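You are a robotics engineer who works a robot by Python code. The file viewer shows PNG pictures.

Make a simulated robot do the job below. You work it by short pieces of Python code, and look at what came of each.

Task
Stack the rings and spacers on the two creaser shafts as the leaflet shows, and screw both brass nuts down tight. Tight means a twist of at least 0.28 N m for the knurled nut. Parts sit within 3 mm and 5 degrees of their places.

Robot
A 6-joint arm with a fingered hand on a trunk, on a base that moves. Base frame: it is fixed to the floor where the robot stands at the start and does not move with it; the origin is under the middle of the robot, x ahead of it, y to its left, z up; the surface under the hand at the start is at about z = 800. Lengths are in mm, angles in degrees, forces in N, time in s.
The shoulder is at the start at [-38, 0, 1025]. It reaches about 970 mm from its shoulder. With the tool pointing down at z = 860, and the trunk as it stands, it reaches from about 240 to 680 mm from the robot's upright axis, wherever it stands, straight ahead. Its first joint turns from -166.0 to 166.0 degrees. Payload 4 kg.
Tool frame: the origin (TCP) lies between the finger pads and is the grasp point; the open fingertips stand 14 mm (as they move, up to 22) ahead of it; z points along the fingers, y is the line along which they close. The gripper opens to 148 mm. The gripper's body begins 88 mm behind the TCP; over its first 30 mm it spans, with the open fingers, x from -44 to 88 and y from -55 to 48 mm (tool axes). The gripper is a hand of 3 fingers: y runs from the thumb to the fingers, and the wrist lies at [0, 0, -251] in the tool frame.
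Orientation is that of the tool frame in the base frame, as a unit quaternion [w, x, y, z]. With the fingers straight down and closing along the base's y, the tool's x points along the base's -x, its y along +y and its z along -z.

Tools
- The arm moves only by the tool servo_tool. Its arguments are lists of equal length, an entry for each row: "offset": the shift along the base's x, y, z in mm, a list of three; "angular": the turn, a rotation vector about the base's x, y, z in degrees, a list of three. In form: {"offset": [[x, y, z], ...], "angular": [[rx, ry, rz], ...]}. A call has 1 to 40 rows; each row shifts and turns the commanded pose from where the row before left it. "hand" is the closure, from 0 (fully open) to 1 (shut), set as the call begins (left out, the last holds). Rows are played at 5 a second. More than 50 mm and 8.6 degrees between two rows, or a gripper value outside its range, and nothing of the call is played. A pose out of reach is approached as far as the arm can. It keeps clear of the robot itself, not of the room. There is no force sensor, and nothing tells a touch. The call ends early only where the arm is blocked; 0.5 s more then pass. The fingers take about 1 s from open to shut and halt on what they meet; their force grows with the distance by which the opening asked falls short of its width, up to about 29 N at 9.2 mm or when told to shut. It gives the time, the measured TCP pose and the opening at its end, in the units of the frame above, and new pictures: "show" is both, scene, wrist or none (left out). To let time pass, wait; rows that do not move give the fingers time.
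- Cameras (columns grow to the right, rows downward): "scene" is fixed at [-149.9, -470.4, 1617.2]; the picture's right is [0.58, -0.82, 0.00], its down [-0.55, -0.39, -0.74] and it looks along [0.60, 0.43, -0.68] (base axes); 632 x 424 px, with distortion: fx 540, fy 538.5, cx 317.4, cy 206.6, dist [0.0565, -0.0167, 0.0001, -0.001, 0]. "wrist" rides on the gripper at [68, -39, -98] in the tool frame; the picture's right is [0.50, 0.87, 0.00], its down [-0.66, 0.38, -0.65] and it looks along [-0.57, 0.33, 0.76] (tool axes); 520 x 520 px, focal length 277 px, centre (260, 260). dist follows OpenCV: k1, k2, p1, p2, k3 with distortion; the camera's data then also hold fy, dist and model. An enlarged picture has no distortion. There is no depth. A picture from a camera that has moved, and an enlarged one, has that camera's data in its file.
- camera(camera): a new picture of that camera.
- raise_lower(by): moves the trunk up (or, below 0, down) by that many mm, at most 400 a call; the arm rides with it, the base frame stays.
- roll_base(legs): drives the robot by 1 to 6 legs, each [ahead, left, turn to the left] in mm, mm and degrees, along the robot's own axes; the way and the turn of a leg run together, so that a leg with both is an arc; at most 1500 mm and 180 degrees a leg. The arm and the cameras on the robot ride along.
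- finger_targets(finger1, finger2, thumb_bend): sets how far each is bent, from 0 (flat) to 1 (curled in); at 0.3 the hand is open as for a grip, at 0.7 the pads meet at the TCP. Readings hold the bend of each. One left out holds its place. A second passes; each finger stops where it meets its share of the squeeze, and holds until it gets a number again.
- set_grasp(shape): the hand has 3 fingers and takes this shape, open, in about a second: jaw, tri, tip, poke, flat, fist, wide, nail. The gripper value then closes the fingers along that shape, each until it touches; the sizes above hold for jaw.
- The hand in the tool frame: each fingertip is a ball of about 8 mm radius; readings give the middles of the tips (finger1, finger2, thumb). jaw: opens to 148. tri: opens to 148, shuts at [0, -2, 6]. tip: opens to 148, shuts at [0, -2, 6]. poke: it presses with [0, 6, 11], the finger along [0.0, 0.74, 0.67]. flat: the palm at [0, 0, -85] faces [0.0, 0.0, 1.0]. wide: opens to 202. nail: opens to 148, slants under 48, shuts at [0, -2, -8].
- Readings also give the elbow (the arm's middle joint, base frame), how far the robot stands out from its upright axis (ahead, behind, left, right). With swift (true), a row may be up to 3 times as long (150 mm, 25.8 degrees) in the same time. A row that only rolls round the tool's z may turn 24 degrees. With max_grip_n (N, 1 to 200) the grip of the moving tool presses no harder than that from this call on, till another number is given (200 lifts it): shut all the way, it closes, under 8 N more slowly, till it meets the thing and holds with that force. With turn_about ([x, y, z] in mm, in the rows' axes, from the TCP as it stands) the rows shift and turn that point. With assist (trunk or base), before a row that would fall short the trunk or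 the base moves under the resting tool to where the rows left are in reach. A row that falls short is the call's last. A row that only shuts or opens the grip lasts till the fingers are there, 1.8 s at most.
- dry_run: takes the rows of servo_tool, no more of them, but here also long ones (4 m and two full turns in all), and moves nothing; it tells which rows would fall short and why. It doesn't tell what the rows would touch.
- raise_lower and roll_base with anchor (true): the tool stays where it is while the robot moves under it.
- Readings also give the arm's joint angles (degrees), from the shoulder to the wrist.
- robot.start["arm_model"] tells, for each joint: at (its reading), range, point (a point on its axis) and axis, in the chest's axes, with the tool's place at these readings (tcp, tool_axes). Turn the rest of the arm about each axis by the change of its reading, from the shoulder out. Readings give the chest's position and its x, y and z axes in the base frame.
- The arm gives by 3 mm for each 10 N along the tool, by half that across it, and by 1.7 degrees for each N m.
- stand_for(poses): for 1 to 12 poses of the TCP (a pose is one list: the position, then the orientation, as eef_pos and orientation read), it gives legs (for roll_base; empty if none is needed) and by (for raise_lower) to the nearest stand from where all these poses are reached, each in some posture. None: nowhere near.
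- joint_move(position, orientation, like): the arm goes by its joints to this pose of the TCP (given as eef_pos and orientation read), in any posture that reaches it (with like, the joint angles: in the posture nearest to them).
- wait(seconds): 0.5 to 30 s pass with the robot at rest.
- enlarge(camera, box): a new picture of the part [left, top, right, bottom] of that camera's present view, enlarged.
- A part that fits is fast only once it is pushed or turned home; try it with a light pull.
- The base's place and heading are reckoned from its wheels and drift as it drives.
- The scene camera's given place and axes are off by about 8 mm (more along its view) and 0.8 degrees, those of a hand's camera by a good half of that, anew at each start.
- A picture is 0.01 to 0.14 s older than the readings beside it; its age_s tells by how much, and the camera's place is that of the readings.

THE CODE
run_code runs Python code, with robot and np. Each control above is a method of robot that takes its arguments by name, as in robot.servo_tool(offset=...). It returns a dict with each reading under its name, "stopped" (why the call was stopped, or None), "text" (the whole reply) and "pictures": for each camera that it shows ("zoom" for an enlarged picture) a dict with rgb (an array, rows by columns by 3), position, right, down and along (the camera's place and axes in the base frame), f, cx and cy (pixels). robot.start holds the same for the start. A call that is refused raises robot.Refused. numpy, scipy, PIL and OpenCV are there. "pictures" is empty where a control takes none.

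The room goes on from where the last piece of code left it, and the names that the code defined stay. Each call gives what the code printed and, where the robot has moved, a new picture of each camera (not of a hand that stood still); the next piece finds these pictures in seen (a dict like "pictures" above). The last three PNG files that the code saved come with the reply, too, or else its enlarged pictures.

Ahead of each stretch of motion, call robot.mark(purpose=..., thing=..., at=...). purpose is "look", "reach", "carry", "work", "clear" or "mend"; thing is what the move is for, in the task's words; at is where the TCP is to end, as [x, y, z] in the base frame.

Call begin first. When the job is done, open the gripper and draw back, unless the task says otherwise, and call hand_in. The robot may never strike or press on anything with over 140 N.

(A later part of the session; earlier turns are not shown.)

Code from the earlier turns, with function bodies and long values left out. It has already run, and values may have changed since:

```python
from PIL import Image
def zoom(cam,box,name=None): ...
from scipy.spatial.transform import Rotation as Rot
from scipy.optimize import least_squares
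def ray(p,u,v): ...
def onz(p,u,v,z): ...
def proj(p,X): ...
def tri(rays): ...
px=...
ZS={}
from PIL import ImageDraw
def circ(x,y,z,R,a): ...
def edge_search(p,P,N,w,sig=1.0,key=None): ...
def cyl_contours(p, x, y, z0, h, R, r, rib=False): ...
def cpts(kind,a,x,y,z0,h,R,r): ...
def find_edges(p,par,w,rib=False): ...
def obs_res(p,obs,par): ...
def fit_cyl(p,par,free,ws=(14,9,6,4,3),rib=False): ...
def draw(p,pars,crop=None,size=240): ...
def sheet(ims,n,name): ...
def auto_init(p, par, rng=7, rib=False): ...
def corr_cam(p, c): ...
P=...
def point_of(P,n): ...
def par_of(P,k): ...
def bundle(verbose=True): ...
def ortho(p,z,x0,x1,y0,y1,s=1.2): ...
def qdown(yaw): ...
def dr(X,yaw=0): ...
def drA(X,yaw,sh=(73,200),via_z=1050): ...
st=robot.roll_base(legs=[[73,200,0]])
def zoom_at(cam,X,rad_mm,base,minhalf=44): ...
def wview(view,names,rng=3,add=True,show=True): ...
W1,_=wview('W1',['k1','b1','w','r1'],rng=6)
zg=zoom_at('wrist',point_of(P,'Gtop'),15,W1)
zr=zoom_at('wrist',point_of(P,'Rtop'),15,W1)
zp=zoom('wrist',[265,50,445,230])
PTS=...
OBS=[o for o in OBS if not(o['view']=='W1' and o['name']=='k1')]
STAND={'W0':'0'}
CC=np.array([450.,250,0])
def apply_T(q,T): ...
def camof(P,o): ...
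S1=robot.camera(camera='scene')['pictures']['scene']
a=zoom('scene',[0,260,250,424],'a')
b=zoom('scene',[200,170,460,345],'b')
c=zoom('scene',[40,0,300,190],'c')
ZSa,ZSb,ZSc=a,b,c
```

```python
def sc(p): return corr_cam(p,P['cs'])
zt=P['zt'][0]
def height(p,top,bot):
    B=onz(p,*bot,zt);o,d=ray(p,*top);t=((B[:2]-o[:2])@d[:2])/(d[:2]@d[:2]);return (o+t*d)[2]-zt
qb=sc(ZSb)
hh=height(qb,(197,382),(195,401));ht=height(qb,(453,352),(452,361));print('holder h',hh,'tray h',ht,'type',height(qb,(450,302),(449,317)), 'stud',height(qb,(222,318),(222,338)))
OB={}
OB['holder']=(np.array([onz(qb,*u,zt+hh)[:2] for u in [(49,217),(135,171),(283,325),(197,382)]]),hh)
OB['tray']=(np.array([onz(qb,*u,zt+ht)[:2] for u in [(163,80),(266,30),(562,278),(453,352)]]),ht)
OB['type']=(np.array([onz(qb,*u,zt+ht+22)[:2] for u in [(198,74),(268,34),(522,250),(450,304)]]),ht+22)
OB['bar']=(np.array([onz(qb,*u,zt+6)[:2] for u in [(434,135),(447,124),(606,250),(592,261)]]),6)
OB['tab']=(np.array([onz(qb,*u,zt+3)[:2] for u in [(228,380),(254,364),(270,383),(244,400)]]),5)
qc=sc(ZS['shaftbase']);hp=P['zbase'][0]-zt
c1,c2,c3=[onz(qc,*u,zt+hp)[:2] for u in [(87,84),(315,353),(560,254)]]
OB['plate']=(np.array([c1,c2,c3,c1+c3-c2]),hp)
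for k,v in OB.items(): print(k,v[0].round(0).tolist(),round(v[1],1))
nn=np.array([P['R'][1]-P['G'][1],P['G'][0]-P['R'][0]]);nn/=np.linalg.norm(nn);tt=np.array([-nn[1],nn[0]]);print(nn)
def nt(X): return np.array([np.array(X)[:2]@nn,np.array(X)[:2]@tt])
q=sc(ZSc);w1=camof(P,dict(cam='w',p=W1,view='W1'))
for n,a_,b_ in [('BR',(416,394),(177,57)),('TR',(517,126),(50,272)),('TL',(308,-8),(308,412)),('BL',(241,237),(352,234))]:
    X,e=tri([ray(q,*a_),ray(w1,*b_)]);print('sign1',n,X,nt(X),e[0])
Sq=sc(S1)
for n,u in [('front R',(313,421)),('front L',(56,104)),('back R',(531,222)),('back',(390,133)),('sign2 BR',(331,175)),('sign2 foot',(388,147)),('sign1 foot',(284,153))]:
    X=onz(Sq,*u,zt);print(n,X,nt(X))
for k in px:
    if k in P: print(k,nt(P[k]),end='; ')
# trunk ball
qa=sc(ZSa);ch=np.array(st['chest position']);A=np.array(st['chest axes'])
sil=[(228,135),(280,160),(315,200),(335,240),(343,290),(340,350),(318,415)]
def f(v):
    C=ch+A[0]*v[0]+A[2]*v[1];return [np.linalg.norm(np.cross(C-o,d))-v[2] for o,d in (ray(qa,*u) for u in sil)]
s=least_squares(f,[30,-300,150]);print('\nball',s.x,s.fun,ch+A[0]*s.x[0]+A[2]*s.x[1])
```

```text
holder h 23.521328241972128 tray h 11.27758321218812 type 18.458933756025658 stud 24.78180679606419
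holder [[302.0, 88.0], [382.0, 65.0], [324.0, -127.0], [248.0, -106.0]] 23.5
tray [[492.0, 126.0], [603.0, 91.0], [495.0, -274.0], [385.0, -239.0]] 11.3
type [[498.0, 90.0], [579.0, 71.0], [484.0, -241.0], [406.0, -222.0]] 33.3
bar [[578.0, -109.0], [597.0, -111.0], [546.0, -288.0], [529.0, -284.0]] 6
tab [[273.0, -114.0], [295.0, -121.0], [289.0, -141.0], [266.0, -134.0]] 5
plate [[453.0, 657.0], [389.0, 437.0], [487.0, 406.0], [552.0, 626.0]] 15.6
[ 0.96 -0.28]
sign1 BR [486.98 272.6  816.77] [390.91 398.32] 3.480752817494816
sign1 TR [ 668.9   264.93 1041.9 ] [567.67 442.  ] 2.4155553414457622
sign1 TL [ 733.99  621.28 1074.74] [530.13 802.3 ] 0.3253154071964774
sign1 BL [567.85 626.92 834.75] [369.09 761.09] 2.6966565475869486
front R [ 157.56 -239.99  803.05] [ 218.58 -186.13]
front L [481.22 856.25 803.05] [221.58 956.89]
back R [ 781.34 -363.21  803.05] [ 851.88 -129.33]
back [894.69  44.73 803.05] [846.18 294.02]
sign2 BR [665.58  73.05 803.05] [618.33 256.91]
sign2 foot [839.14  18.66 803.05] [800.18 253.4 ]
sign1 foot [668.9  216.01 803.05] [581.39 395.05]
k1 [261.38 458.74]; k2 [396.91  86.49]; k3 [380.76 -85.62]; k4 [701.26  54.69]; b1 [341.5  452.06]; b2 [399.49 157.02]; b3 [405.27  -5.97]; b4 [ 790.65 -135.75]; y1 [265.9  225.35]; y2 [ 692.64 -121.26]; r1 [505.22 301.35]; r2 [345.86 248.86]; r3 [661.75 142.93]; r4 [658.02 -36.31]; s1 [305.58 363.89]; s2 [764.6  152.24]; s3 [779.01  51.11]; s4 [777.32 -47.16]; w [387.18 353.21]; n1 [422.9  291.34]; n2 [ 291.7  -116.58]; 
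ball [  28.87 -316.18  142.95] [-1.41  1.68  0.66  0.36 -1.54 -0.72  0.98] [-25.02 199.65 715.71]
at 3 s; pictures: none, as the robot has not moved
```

```python
def Rof(s): w,x,y,z=s['orientation'];return Rot.from_quat([x,y,z,w])
R0=Rot.from_quat([0,1,0,0])
def Ryaw(yaw,lean=None):
    r=Rot.from_euler('z',yaw,degrees=True)*R0
    return r if lean is None else Rot.from_rotvec(np.radians(lean))*r
def yaw_of(s): return np.degrees((Rof(s)*R0.inv()).as_rotvec()[2])
CMD={'p':np.array(st['eef_pos'],float),'R':Rof(st)}
def plan(wps,vmax=44,amax=22,wmax=8.0,blend=35,vend=None):
    # wps: list of (pos,Rot); smooth polyline with rounded corners, eased timing
    pts=[CMD['p']]+[np.array(w[0],float) for w in wps];Rs=[CMD['R']]+[w[1] for w in wps]
    Ps=[];U=[]
    def seg(i,a): return pts[i]+(pts[i+1]-pts[i])*a
    L=[max(np.linalg.norm(pts[i+1]-pts[i]),1e-6) for i in range(len(wps))]
    bl=[0]+[min(blend if len(wps[i])<3 else wps[i][2],.48*L[i],.48*L[i+1]) for i in range(len(wps)-1)]+[0]
    for i in range(len(wps)):
        a0,a1=bl[i]/L[i],1-bl[i+1]/L[i]
        for a in np.linspace(a0,a1,60): Ps.append(seg(i,a));U.append(i+a)
        if i<len(wps)-1:
            A_,B_,C_=seg(i,a1),pts[i+1],seg(i+1,bl[i+1]/L[i+1]);u0,u1=i+a1,i+1+bl[i+1]/L[i+1]
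            for s in np.linspace(0,1,30)[1:-1]:
                Ps.append((1-s)**2*A_+2*s*(1-s)*B_+s*s*C_);U.append((1-s)**2*u0+2*s*(1-s)*(i+1)+s*s*u1)
    Ps=np.array(Ps);U=np.array(U)
    rv=[(Rs[i+1]*Rs[i].inv()).as_rotvec() for i in range(len(wps))]
    def Rat(u): i=min(int(u),len(wps)-1);return Rot.from_rotvec(rv[i]*(u-i))*Rs[i]
    ang=np.interp(U,np.arange(len(wps)+1),np.r_[0,np.cumsum([np.degrees(np.linalg.norm(v)) for v in rv])])
    ds=np.maximum(np.linalg.norm(np.diff(Ps,axis=0),axis=1),np.diff(ang)*vmax/wmax)+1e-9;S=np.r_[0,np.cumsum(ds)]
    g=np.linspace(0,S[-1],600);v=np.minimum(vmax,np.minimum(np.sqrt(2*amax*g+(amax*.5)**2),np.sqrt(2*amax*(S[-1]-g)+(amax*.3)**2)))
    T=np.r_[0,np.cumsum(np.diff(g)/(v[1:]+v[:-1])*2)];n=max(1,int(np.ceil(T[-1])))
    sr=np.interp(np.linspace(0,T[-1],n+1)[1:],T,g)
    pp=np.stack([np.interp(sr,S,Ps[:,j]) for j in range(3)],1);RR=[Rat(u) for u in np.interp(sr,S,U)]
    off=np.diff(np.vstack([CMD['p'],pp]),axis=0);R2=[CMD['R']]+RR
    an=[np.degrees((R2[i+1]*R2[i].inv()).as_rotvec()) for i in range(n)]
    return off.tolist(),[a.tolist() for a in an],pp,RR
def report(s):
    e=np.array(s['eef_pos'])-CMD['p'];er=np.degrees((Rof(s)*CMD['R'].inv()).as_rotvec())
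    print('t',s['t'],'pos',s['eef_pos'],'err',e,'rot err',er,'w',s['gripper_width'],'stopped',s['stopped'])
def move(wps,hand=None,grip=None,check=True,**kw):
    global st
    off,an,pp,RR=plan(wps,**kw)
    assert len(off)<=40,len(off)
    if check:
        t=robot.dry_run(offset=off,angular=an)['text']
        if 'every row' not in t: raise RuntimeError(t)
    a=dict(offset=off,angular=an)
    if hand is not None: a['hand']=float(hand)
    if grip is not None: a['max_grip_n']=grip
    st=robot.servo_tool(**a);CMD['p']=pp[-1].copy();CMD['R']=RR[-1];report(st)
    if st['stopped']: print(st['text']);raise RuntimeError('stopped')
    return st
def fingers(hand,grip=None,n=1):
    global st
    a=dict(offset=[[0,0,0]]*n,angular=[[0,0,0]]*n,hand=float(hand))
    if grip is not None: a['max_grip_n']=grip
    st=robot.servo_tool(**a);report(st);print(st['fingertips'],st['bend']);return st
X=np.r_[P['k1'],900]
robot.mark(purpose='reach',thing='first black spacer',at=[float(v) for v in np.r_[P['k1'],827]])
move([(np.r_[P['k1'],990],Ryaw(-45),60),(X,Ryaw(-50))],hand=0.56)
print(st['text'])
W2,_=wview('W2',['k1','b1','s1','w'],rng=6)
```

```text
t 5.1 pos [380.0, 368.4, 899.6] err [ 0.38  1.45 -0.4 ] rot err [-0.06  0.15 -0.05] w 64.4 stopped None
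t: 5.1
eef_pos: [380.0, 368.4, 899.6]
orientation: [-0.001, 0.423, 0.906, -0.001]
gripper_width: 64.4
shape: jaw
bend: [0.53, 0.53, 0.52]
fingertips: [[35.7, 20.4, 6.5], [-34.3, 19.6, 6.3], [-0.4, -40.7, 5.7]]
joint angles: [-27.9, 3.7, 0.0, 124.4, -7.4, 42.8, -7.0]
elbow: [159.1, 232.8, 1377.5]
joints allow a turn about the tool's z of: [180.0, -160.0]
trunk travel left (down, up): [-175.0, 142.0]
robot x, y, heading: [76.0, 200.8, -0.1]
stands out: [379.0, 313.0, 340.0, 260.0]
chest position: [5.9, 199.8, 1031.7]
chest axes: [[0.9823, 0.0025, -0.1874], [-0.0025, 1.0, 0.0], [0.1874, 0.0005, 0.9823]]
k1 dxy [2.43 0.15] 1.07 | free z [1.87 0.49 1.68] 0.35
b1 dxy [ 2.95 -0.03] 0.59 | free z [1.95 0.33 1.22] 0.18
s1 dxy [ 2.45 -0.83] 1.76 | free z [ 2.58 -0.99 -0.18] 0.64
w dxy [ 2.69 -0.72] 0.65 | free z [1.25 0.65 1.49] 0.37
at 5 s; pictures: scene, wrist, a.png
```

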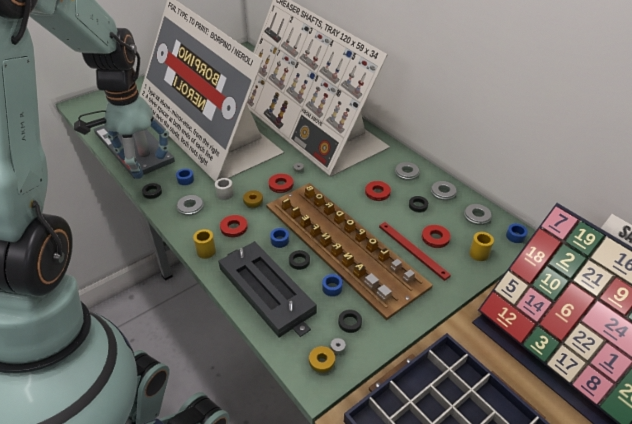

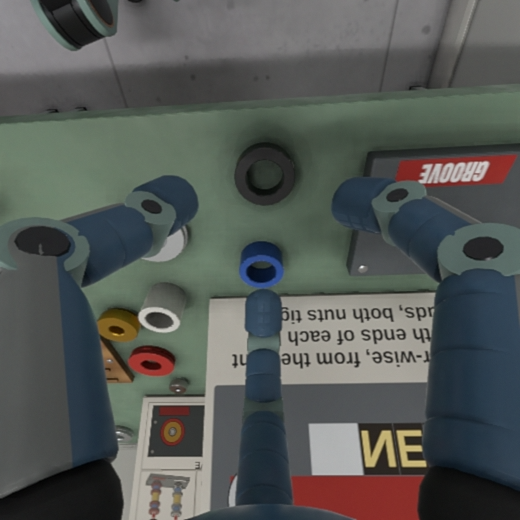

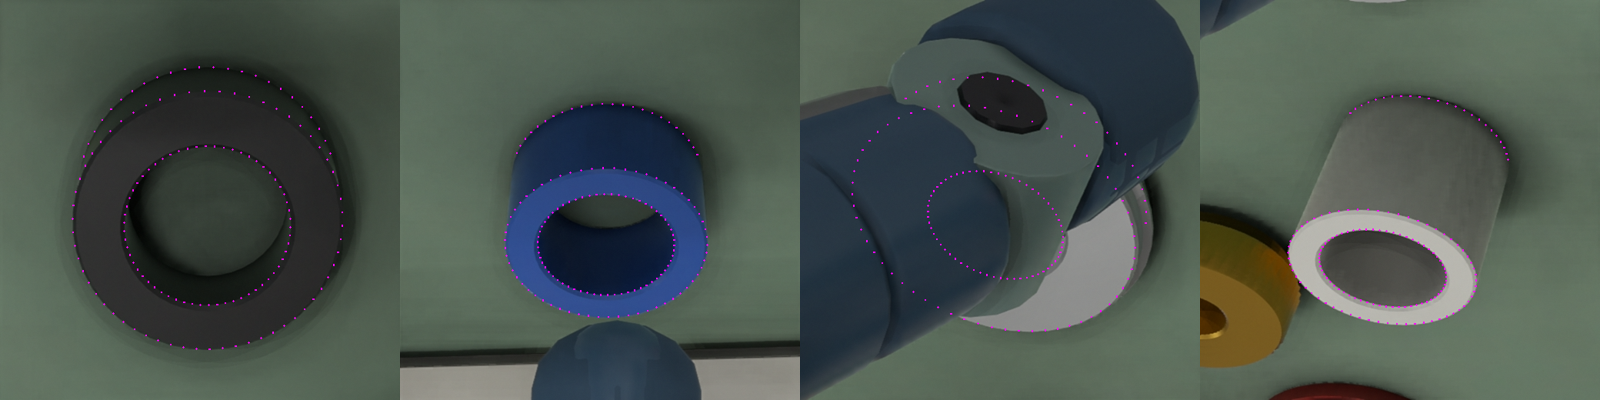

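```python
OBS=[o for o in OBS if not(o['view']=='W2' and o['name']=='s1')]
sd=bundle(False)
for k in('cs','cw','zt','G','R','ztop','k1','T0','vW2'):print(k,P[k],sd[k])
def tips_world(s): return Rof(s).apply(np.array(s['fingertips']))+s['eef_pos']
def drawtips(p,s,R=8):
    im=Image.fromarray(p['rgb']).copy();d=ImageDraw.Draw(im)
    for C in tips_world(s):
        v=C-p['position'];v/=np.linalg.norm(v);e1=np.cross(v,[0,0,1]);e1/=np.linalg.norm(e1);e2=np.cross(v,e1)
        a=np.linspace(0,2*np.pi,40)
        for u,w in proj(p,C+R*(np.outer(np.cos(a),e1)+np.outer(np.sin(a),e2))): d.ellipse([u-.7,w-.7,u+.7,w+.7],fill=(255,255,0))
        u,w=proj(p,C)[0];d.ellipse([u-1,w-1,u+1,w+1],fill=(255,0,0))
    return im
za=zoom('scene',[85,115,190,185]);zb=zoom('wrist',[120,130,410,420]);zc=zoom('scene',[40,10,220,190])
drawtips(sc(za),st).resize((1264,842),Image.LANCZOS).save('a.png');drawtips(corr_cam(zb,P['cw']),st).resize((900,900),Image.LANCZOS).save('b.png');Image.fromarray(zc['rgb']).save('c.png')
st2=dict(st);ZF=[za,zb]
```

```text
cost 152.81180308322243 4807
cs [-4.75  1.85  3.64 -0.4   0.04  0.03] [3.81 2.8  3.46 0.04 0.16 0.15]
cw [-1.92  0.86  1.4   0.44 -0.15 -0.59] [0.73 2.25 2.73 0.06 0.14 0.17]
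zt [805.08] [3.51]
G [458.09 472.28] [0.67 0.75]
R [492.95 591.26] [0.84 0.96]
ztop [996.45] [3.49]
k1 [381.38 366.05] [0.74 0.72]
T0 [-1.35  2.35  0.21] [0.93 0.74 0.06]
vW2 [-0.01 -0.03  0.02 -0.02  0.02 -0.05] [0.3  0.3  0.29 0.05 0.04 0.04]
at 5 s; pictures: a.png, b.png, c.png
```

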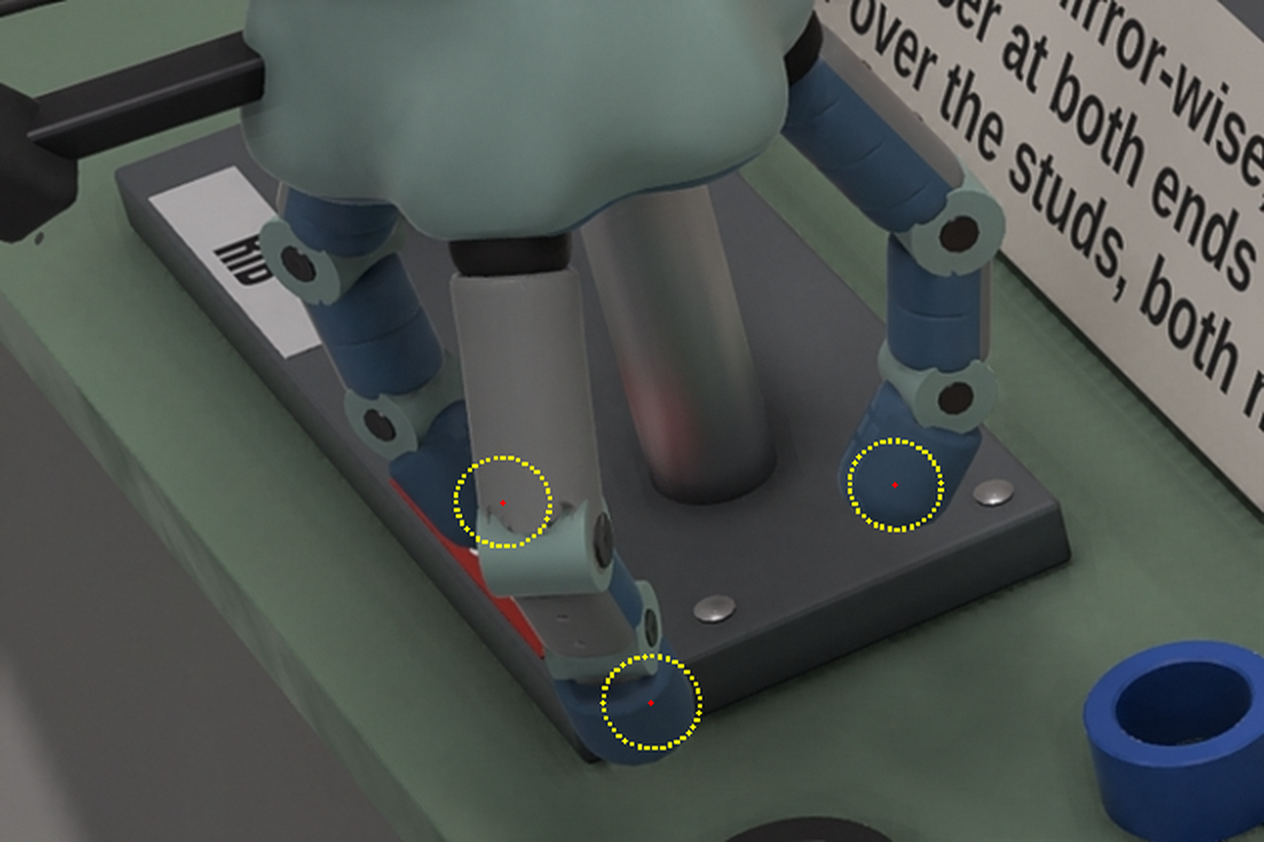

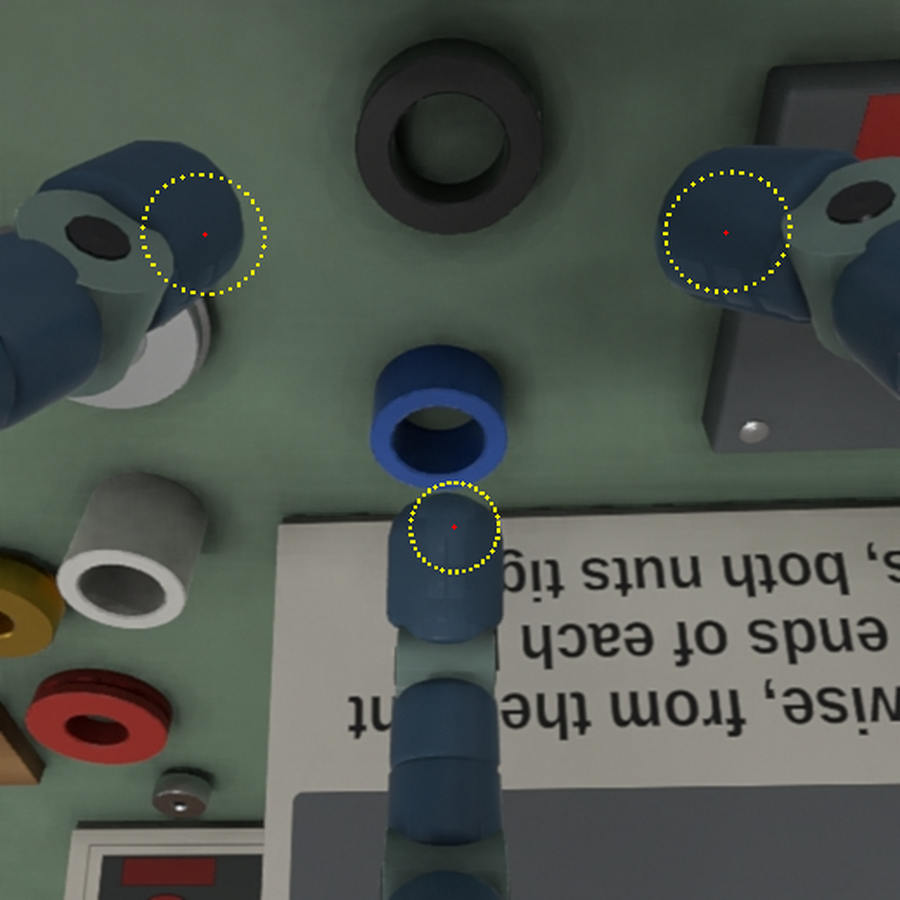

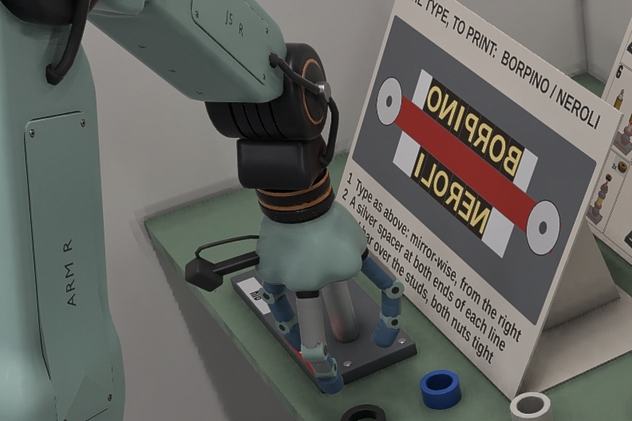

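```python
import inspect
EXTRA=[lambda Q: np.concatenate([Q[k]/[3,3,.3] for k in Q if k[0]=='T'])]
def locate(k,par=None,rng=4,free=(0,1),name=None,base=None,ws=(10,8,6,4,3),margin=8):
    base=base or robot.camera(camera='wrist')['pictures']['wrist']
    par=par_of(P,k) if par is None else np.array(par,float)
    z=zoom_at('wrist',par[:3]+[0,0,par[3]/2],par[4]+margin,base);q=corr_cam(z,P['cw']);rib=k[0]=='s'
    p0=auto_init(q,par,rng=rng,rib=rib) if rng else par
    p1,obs,e=fit_cyl(q,p0,list(free),ws=ws,rib=rib)
    if name: draw(q,[p1]).save(name+'.png')
    return p1,e,z,obs
p1,e,_,_=locate('k1',free=(0,1,2));print(p1,e)
rel=p1[:3]-st['eef_pos'];tgt=CMD['p']+rel+[0,0,16.5];print(tgt)
move([(tgt,CMD['R'])],amax=14)
p2,e,z,obs=locate('k1',free=(0,1,2),name='a');print(p2,e,'rel',p2[:3]-st['eef_pos'],st['fingertips'])
za=zoom('scene',[100,150,205,220]);drawtips(sc(za),st).save('b.png')
```

```text
[381.27 366.1  805.29  10.8   20.84  12.85] 0.2545784128578653
[380.89 364.65 822.19]
t 6.2 pos [380.3, 367.3, 822.0] err [-0.59  2.65 -0.19] rot err [-0.01  0.26  0.1 ] w 64.4 stopped None
[382.31 366.87 803.69  10.8   20.84  12.85] 0.3513947401530496 rel [  2.01  -0.43 -18.31] [[35.7, 20.4, 6.5], [-34.3, 19.6, 6.3], [-0.4, -40.7, 5.7]]
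at 6 s; pictures: scene, wrist, a.png, b.png
```

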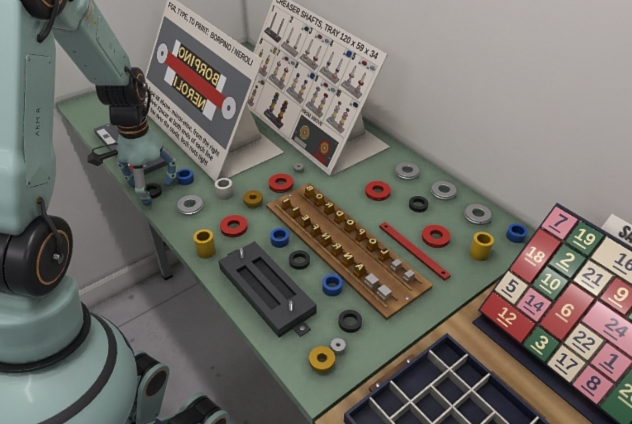

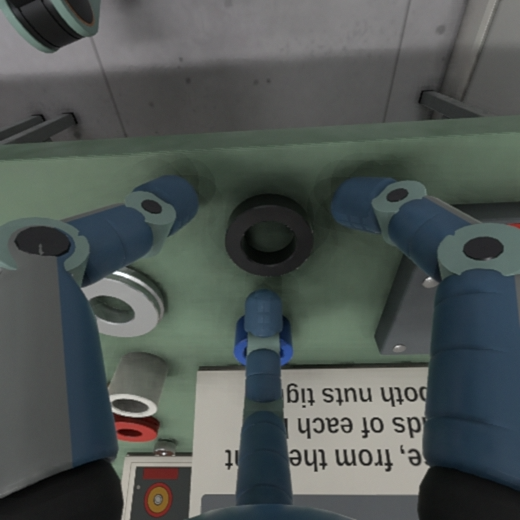

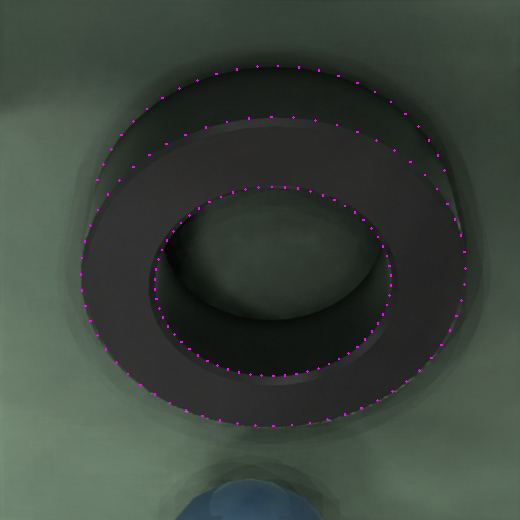

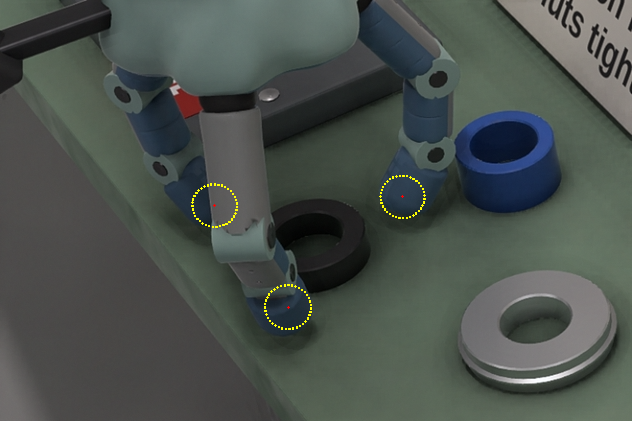

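```python
OBS.append(dict(cam='w',p=z,view='W3',name='k1',obs=obs));P['vW3']=np.zeros(6)
rel0=p2[:3]-st['eef_pos']
move([(CMD['p']+[1.5,-0.3,-4.5],CMD['R'])],amax=6)
p3,e,z3,obs3=locate('k1',par=p2,free=(0,1,2),name='a');print(p3,e,'rel',p3[:3]-st['eef_pos'],st['fingertips'],st['bend'])
za=zoom('scene',[100,150,205,220]);drawtips(sc(za),st).save('b.png')
```

```text
t 7.0 pos [382.6, 365.1, 817.4] err [ 0.21  0.75 -0.29] rot err [-0.01  0.26  0.1 ] w 64.4 stopped None
[383.24 367.69 802.78  10.8   20.84  12.85] 0.32384525238146156 rel [  0.64   2.59 -14.62] [[35.7, 20.4, 6.5], [-34.3, 19.6, 6.3], [-0.4, -40.7, 5.7]] [0.53, 0.53, 0.52]
at 7 s; pictures: scene, wrist, a.png, b.png
```

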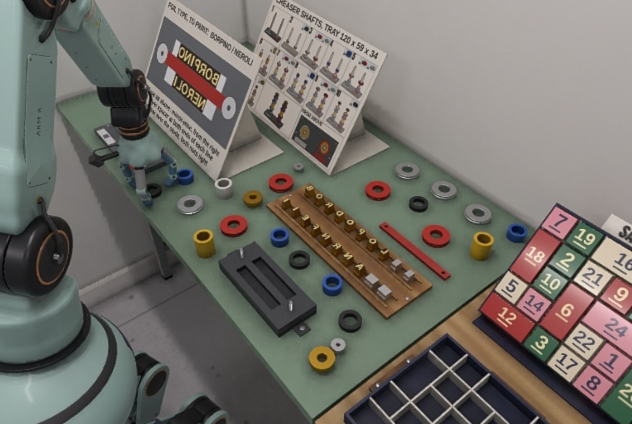

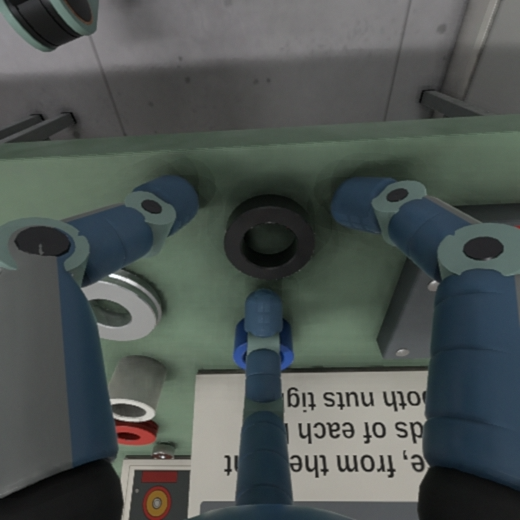

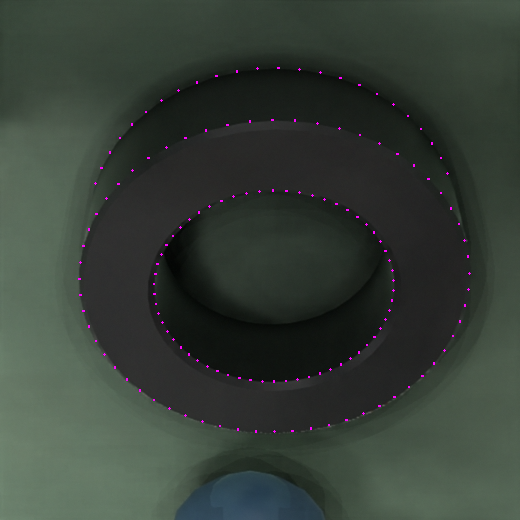

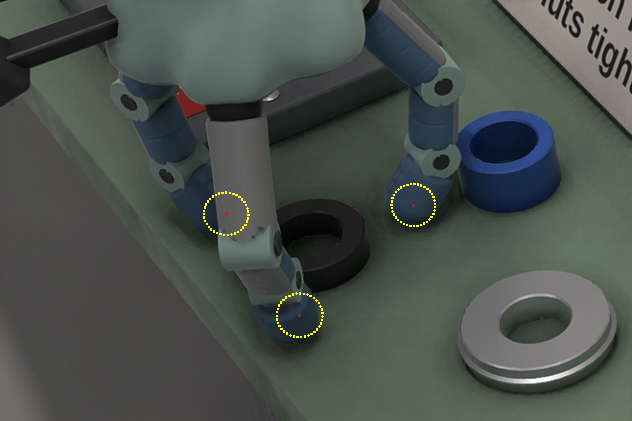

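```python
fingers(1.0,grip=12)
print(st['text'])
p4,e,z4,obs4=locate('k1',par=p3,free=(0,1,2),name='a');print(p4,e,'rel',p4[:3]-st['eef_pos'],'tool',Rof(st).inv().apply(p4[:3]-st['eef_pos']))
za=zoom('scene',[100,150,205,220]);drawtips(sc(za),st).save('b.png')
```

```text
t 8.5 pos [382.7, 365.2, 817.3] err [ 0.31  0.85 -0.39] rot err [-0.16  0.2   0.1 ] w 35.8 stopped None
[[22.4, 12.2, 5.0], [-22.4, 11.9, 5.8], [0.3, -26.0, 6.2]] [0.61, 0.61, 0.6]
t: 8.5
eef_pos: [382.7, 365.2, 817.3]
orientation: [-0.001, 0.422, 0.907, -0.002]
gripper_width: 35.8
shape: jaw
bend: [0.61, 0.61, 0.6]
fingertips: [[22.4, 12.2, 5.0], [-22.4, 11.9, 5.8], [0.3, -26.0, 6.2]]
joint angles: [-26.2, 13.8, 0.0, 127.6, -9.7, 29.4, -5.6]
elbow: [213.7, 256.0, 1356.8]
joints allow a turn about the tool's z of: [180.0, -160.0]
trunk travel left (down, up): [-175.0, 142.0]
robot x, y, heading: [76.0, 200.8, -0.1]
stands out: [374.0, 313.0, 340.0, 260.0]
chest position: [6.0, 199.8, 1031.7]
chest axes: [[0.9823, 0.0024, -0.1875], [-0.0025, 1.0, 0.0], [0.1875, 0.0005, 0.9823]]
[380.94 366.28 803.59  10.8   20.84  12.85] 0.34427588333623693 rel [ -1.76   1.08 -13.71] tool [ 1.96 -0.58 13.71]
at 9 s; pictures: scene, wrist, a.png, b.png
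```

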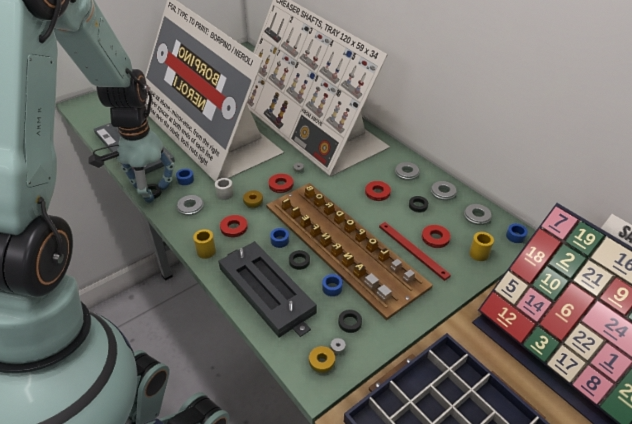

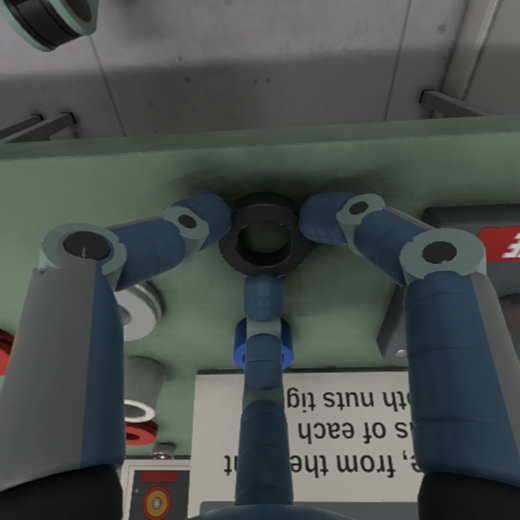

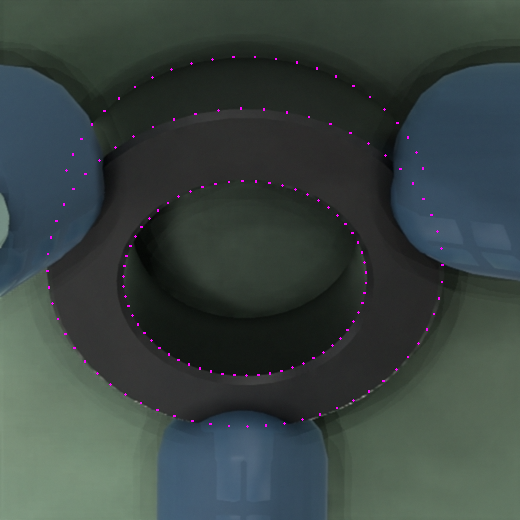

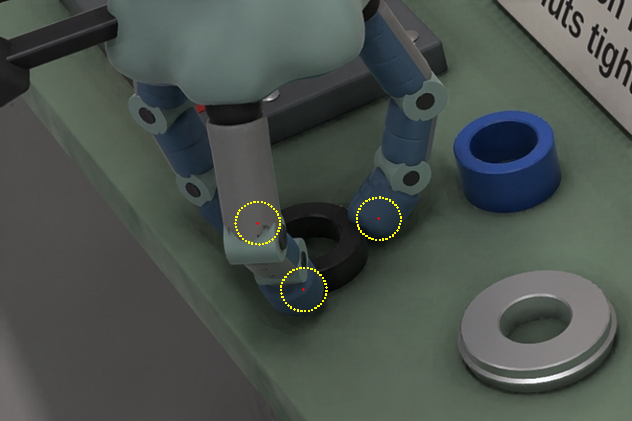

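```python
def held_fit(k,c0=None,name='a',tilt=True,base=None):
    # fit the held part in the tool frame; returns bottom centre (tool), axis (tool)
    base=base or robot.camera(camera='wrist')['pictures']['wrist']
    h,R,r=P['d'+k[0]];Rt=Rof(st);t=np.array(st['eef_pos'])
    c0=np.array(c0 if c0 is not None else [1.5,-.5,14.])
    z=zoom_at('wrist',t+Rt.apply(c0-[0,0,h/2]),R+8,base);q=corr_cam(z,P['cw'])
    # camera in a frame = tool frame flipped (x,-y,-z) so the part stands upright
    F=np.diag([1,-1,-1.])@Rt.inv().as_matrix()
    def cam_in(tl):
        M=Rot.from_rotvec(np.radians([tl[0],tl[1],0])).as_matrix()
        o=dict(q);o['position']=M@F@(q['position']-t)
        for kk in('right','down','along'): o[kk]=M@F@q[kk]
        return o,M
    o,_=cam_in([0,0]);par=np.r_[c0*[1,-1,-1],h,R,r];rib=k[0]=='s'
    par=auto_init(o,par,rng=2.8,rib=rib);q['_sm']=o['_sm'];tl=np.zeros(2)
    tipsF=np.array(st['fingertips'])*[1,-1,-1]
    for w in (12,9,6,4,3,3):
        o,_=cam_in(tl);obs=find_edges(o,par,w,rib);ob2=[]
        for kind,a,E,N in obs:
            X=cpts(kind,a,*par);keep=np.ones(len(a),bool);D=X-o['position'];D/=np.linalg.norm(D,axis=1)[:,None]
            for C in tipsF:
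                u=np.r_[C[:2]/np.linalg.norm(C[:2]),0]
                for s_ in (0,8,16,24):
                    Cc=C+s_*(0.45*u+[0,0,.89]);keep&=np.linalg.norm(np.cross(Cc-o['position'],D),axis=1)>10.5
            if kind=='ti' and keep.sum()<20: keep[:]=True
            ob2.append((kind,a[keep],E[keep],N[keep]))
        def f(v):
            pp=par.copy();pp[:3]=v[:3];return np.r_[obs_res(cam_in(v[3:5])[0],ob2,pp),v[3:5]/(5 if tilt else .01)]
        s=least_squares(f,np.r_[par[:3],tl],loss='cauchy',f_scale=max(w/5,.6));par[:3]=s.x[:3];tl=s.x[3:5]
    o,M=cam_in(tl);e=float(np.median(np.abs(s.fun[:-2])))
    if name: draw(o,[par]).save(name+'.png')
    c=(M.T@par[:3])*[1,-1,-1];ax=(M.T@[0,0,1.])*[1,-1,-1]
    print('held',k,'bottom(tool)',c,'tilt',tl,'res',round(e,2));return c,ax,e
robot.mark(purpose='carry',thing='first black spacer to the GROOVE shaft',at=[float(v) for v in np.r_[P['G'],922]])
move([(CMD['p']+[0,0,45],CMD['R'])],amax=14)
print(st['fingertips']);hc,hax,e=held_fit('k1')
```

```text
t 9.6 pos [381.6, 365.4, 862.7] err [-0.79  1.05  0.01] rot err [-0.1   0.05  0.05] w 36.1 stopped None
[[22.4, 12.2, 5.0], [-22.5, 12.9, 6.7], [0.3, -26.0, 6.2]]
held k1 bottom(tool) [-0.13 -1.27 12.31] tilt [ 0.17 -0.07] res 0.24
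at 10 s; pictures: scene, wrist, a.png
```

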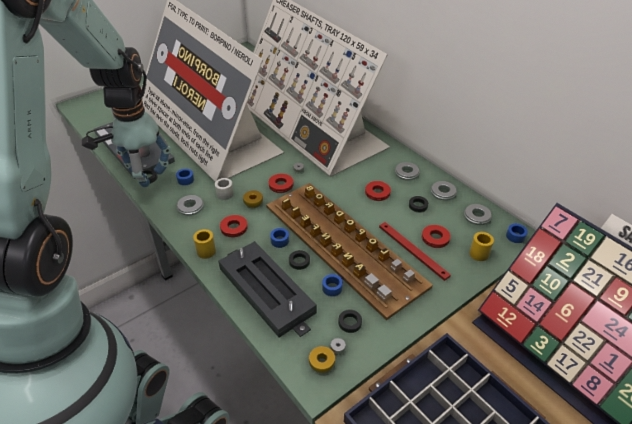

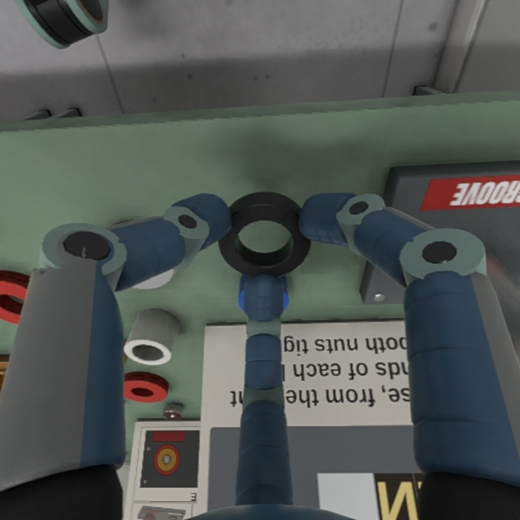

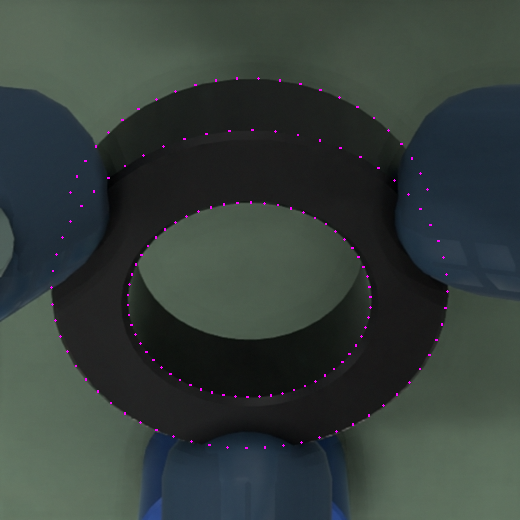

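```python
CMD['p']=np.array(st['eef_pos'],float)
Rs=Ryaw(0);G=P['G'];o_=Rs.apply(hc)
move([(np.r_[CMD['p'][:2],1040],Ryaw(-25),70),(np.r_[G-o_[:2],1062],Rs)])
W4=robot.camera(camera='wrist')['pictures']['wrist']
zg=zoom_at('wrist',point_of(P,'Gtop'),15,W4);zr=zoom_at('wrist',point_of(P,'Rtop'),15,W4)
def mark_pts(z,Xs):
    im=Image.fromarray(z['rgb']).copy();d=ImageDraw.Draw(im)
    for u,v in proj(corr_cam(z,P['cw']),Xs): d.ellipse([u-1.2,v-1.2,u+1.2,v+1.2],fill=(255,0,255))
    return im
aa=np.linspace(0,2*np.pi,24,endpoint=False)
sheet([mark_pts(z,circ(*point_of(P,n),4.2,aa)) for z,n in ((zg,'Gtop'),(zr,'Rtop')) if z is not None],2,'a')
hc,hax,e=held_fit('k1',hc,name='b')
```

```text
t 11.8 pos [458.8, 474.5, 1063.2] err [0.84 0.94 1.2 ] rot err [-0.11  0.11  0.23] w 36.1 stopped None
held k1 bottom(tool) [ 1.89 -1.83 13.59] tilt [ 0.01 -0.24] res 0.24
at 12 s; pictures: scene, wrist, a.png, b.png
```

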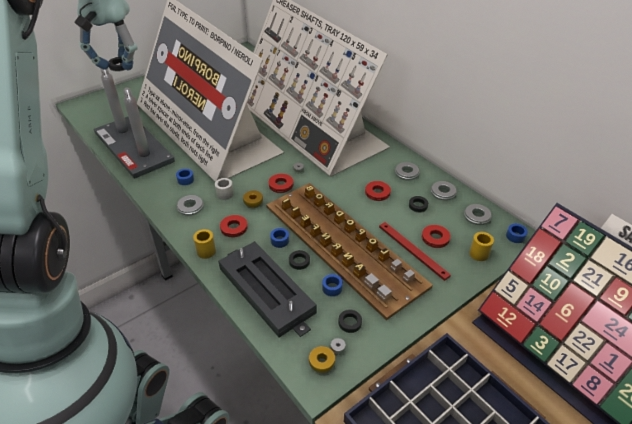

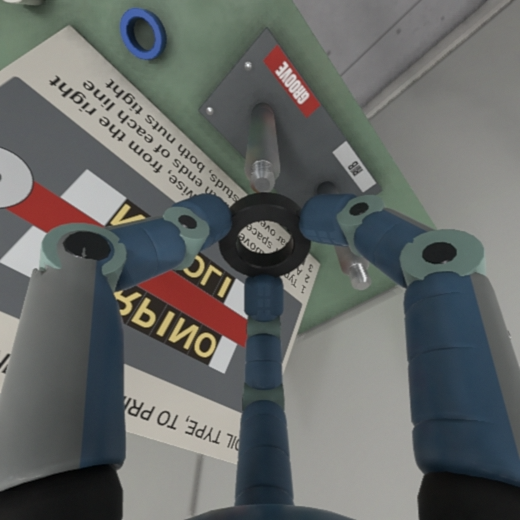

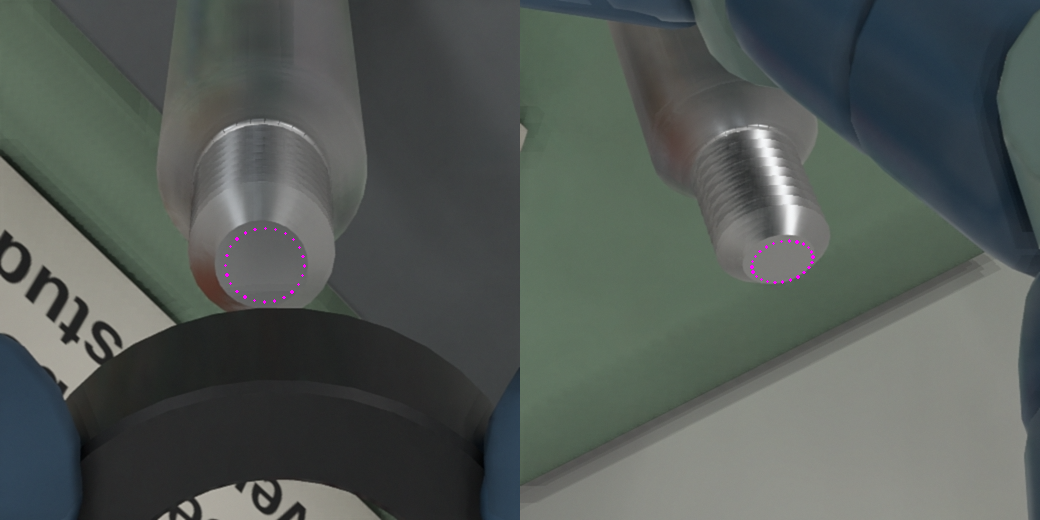

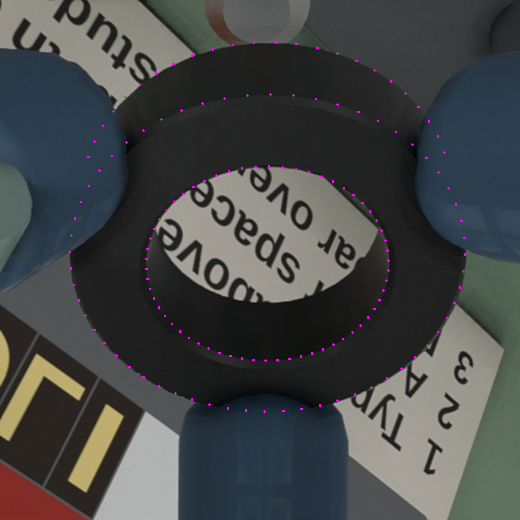

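```python
PTS+=[dict(cam='w',p=zg,view='W4',name='Gtop',uv=(260,263),sig=1),dict(cam='w',p=zr,view='W4',name='Rtop',uv=(261,259.5),sig=1)];P['vW4']=np.zeros(6)
MP=np.array([67.9,-39.2,-97.6]);_r=np.array([.5,.8660,0]);_a=np.array([-.5672,.3275,.7557]);_a-=_r*(_a@_r);_a/=np.linalg.norm(_a);MM=np.stack([_r,np.cross(_a,_r),_a],1)
def tool_from(p):
    M=np.stack([p['right'],p['down'],p['along']],1);Rt=Rot.from_matrix(M@MM.T);return np.array(p['position'])-Rt.apply(MP),Rt
def sync():
    global WB
    WB=robot.camera(camera='wrist')['pictures']['wrist'];t,Rt=tool_from(WB)
    st['eef_pos']=t.tolist();q=Rt.as_quat();st['orientation']=[q[3],q[0],q[1],q[2]];return t,Rt
print(st['eef_pos'],st['orientation']);print(sync()[0],st['orientation'])
hc,hax,e=held_fit('k1',hc,name=None,base=WB)
t,Rt=sync();ringw=t+Rt.apply(hc);d=P['G']-ringw[:2];print('ring bottom',ringw,'shift',d)
xy=CMD['p'][:2]+d
move([(np.r_[xy,1020],Rs,10),(np.r_[xy,975],Rs)],vmax=16,amax=8)
t,Rt=sync();print(t);hc2,hax,e=held_fit('k1',hc,name='a',base=WB)
```

```text
[458.8, 474.5, 1063.2] [-0.001, -0.002, 1.0, -0.001]
[ 457.16  473.05 1063.11] [np.float64(-0.0015060617749821223), np.float64(-0.0005587126770309921), np.float64(0.9999980423368482), np.float64(-0.0011553962720337813)]
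held k1 bottom(tool) [ 0.23 -0.39 13.46] tilt [ 0.03 -0.28] res 0.25
ring bottom [ 456.89  472.63 1049.64] shift [ 1.21 -0.34]
t 13.5 pos [459.4, 473.6, 975.4] err [0.24 0.38 0.4 ] rot err [0.   0.11 0.11] w 36.1 stopped None
[460.09 473.39 974.94]
held k1 bottom(tool) [ 0.24 -0.44 13.41] tilt [-0.09 -0.28] res 0.22
at 14 s; pictures: scene, wrist, a.png
```

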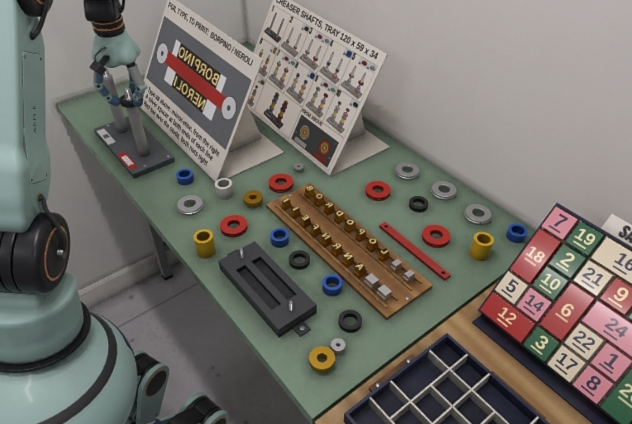

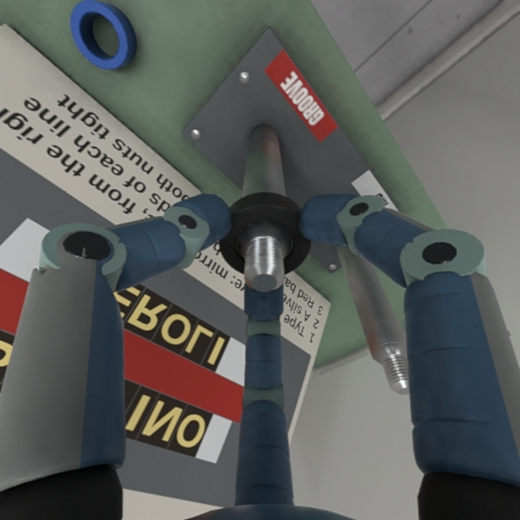

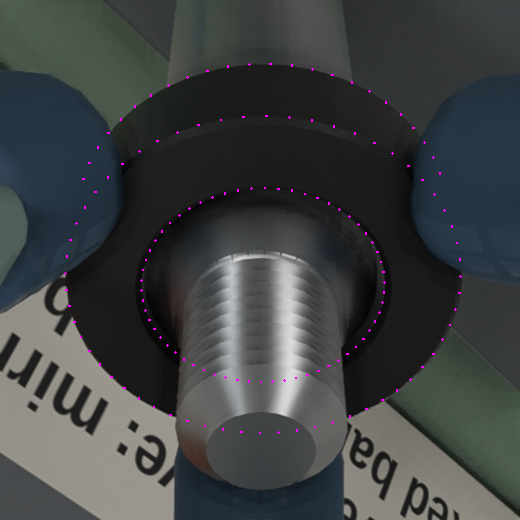

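```python
zg5=zoom_at('wrist',point_of(P,'Gtop'),15,WB);zr5=zoom_at('wrist',point_of(P,'Rtop'),15,WB)
ims=[mark_pts(z,circ(*point_of(P,n),4.7,aa)) for z,n in ((zg5,'Gtop'),(zr5,'Rtop')) if z is not None]
xyG=xy+[-0.5,-0.3]
move([(np.r_[xyG,925],Rs)],vmax=22,amax=10)
t,Rt=sync();print(t)
sheet(ims,2,'a');Image.fromarray(WB['rgb']).save('b.png')
za=zoom('scene',[70,50,175,170],'c')
```

```text
t 14.6 pos [459.0, 473.2, 925.8] err [0.34 0.28 0.8 ] rot err [0.   0.   0.11] w 36.1 stopped None
[458.91 473.12 925.43]
at 15 s; pictures: scene, wrist, a.png, b.png, c.png
```

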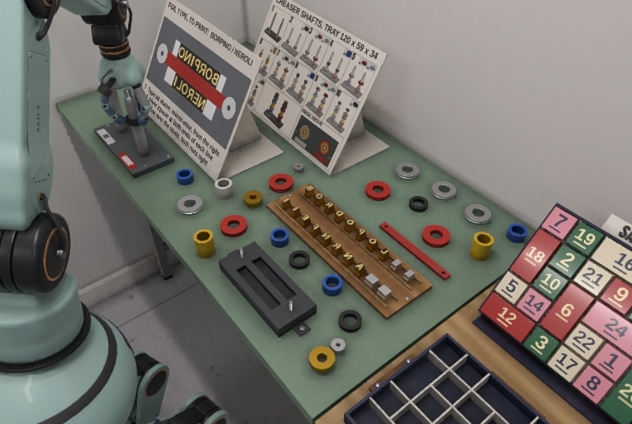

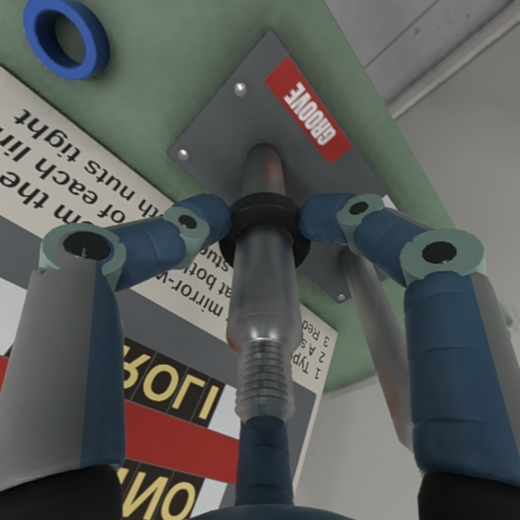

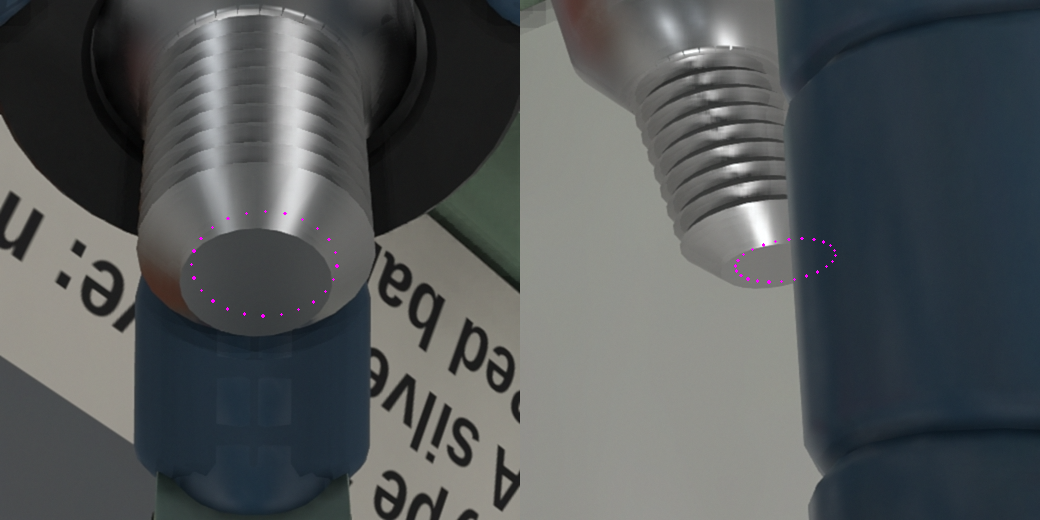

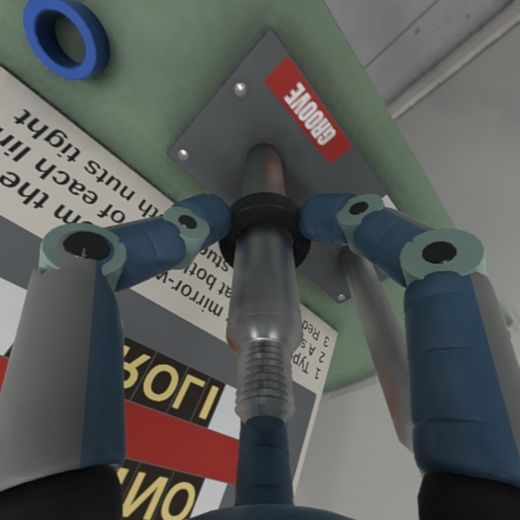

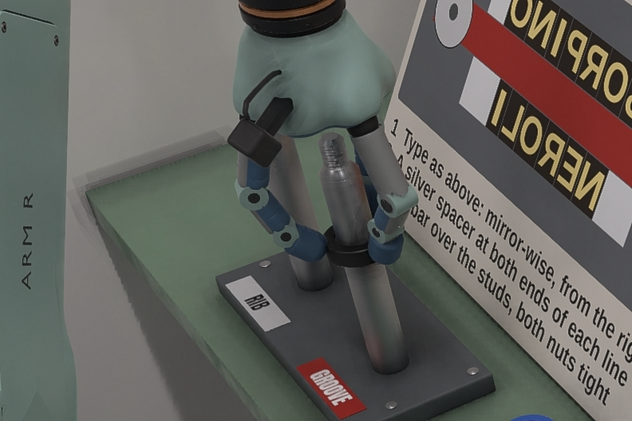

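```python
PTS+=[dict(cam='w',p=zg5,view='W5',name='Gtop',uv=(256,280.5),sig=1.5)];P['vW5']=np.zeros(6)
zp6=zoom('wrist',[150,40,290,180]);W6=WB
robot.mark(purpose='clear',thing='first black spacer',at=[float(v) for v in np.r_[xyG,1030]])
fingers(0.58)
# finger joints in tool frame from wrist pixels
camT=dict(position=MP,right=MM[:,0],down=MM[:,1],along=MM[:,2],f=277.3,cx=260,cy=260);camT=corr_cam(camT,P['cw'])
u1=np.array([np.cos(np.radians(30)),np.sin(np.radians(30)),0]);n1=np.array([u1[1],-u1[0],0])
for w_,pts_ in ((148,[(492,165),(520,250)]),(64,[(398,194),(484,248)]),(36,[(359,208),(439,253)])):
    for uv in pts_:
        o,d=ray(camT,*uv);X=o+d*(11-o@n1)/(d@n1);print(w_,'r',round(X@u1,1),'z',round(X[2],1))
Image.fromarray(zp6['rgb']).save('a.png');print(proj(corr_cam(zp6,P['cw']),[point_of(P,'riv%d'%i) for i in range(2)]))
za=zoom('scene',[70,90,175,180],'c')
```

```text
t 15.8 pos [458.9, 473.0, 926.1] err [0.24 0.08 1.1 ] rot err [0.   0.   0.11] w 61.9 stopped None
[[33.5, 20.2, 6.2], [-33.5, 18.2, 6.8], [-0.3, -38.2, 6.2]] [0.53, 0.53, 0.53]
148 r 76.6 z -22.2
148 r 65.1 z -52.4
64 r 53.7 z -17.0
64 r 60.5 z -48.8
36 r 41.6 z -15.5
36 r 52.7 z -45.9
[[119.88 421.32]
 [334.82 173.68]]
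at 16 s; pictures: scene, wrist, a.png, c.png
```

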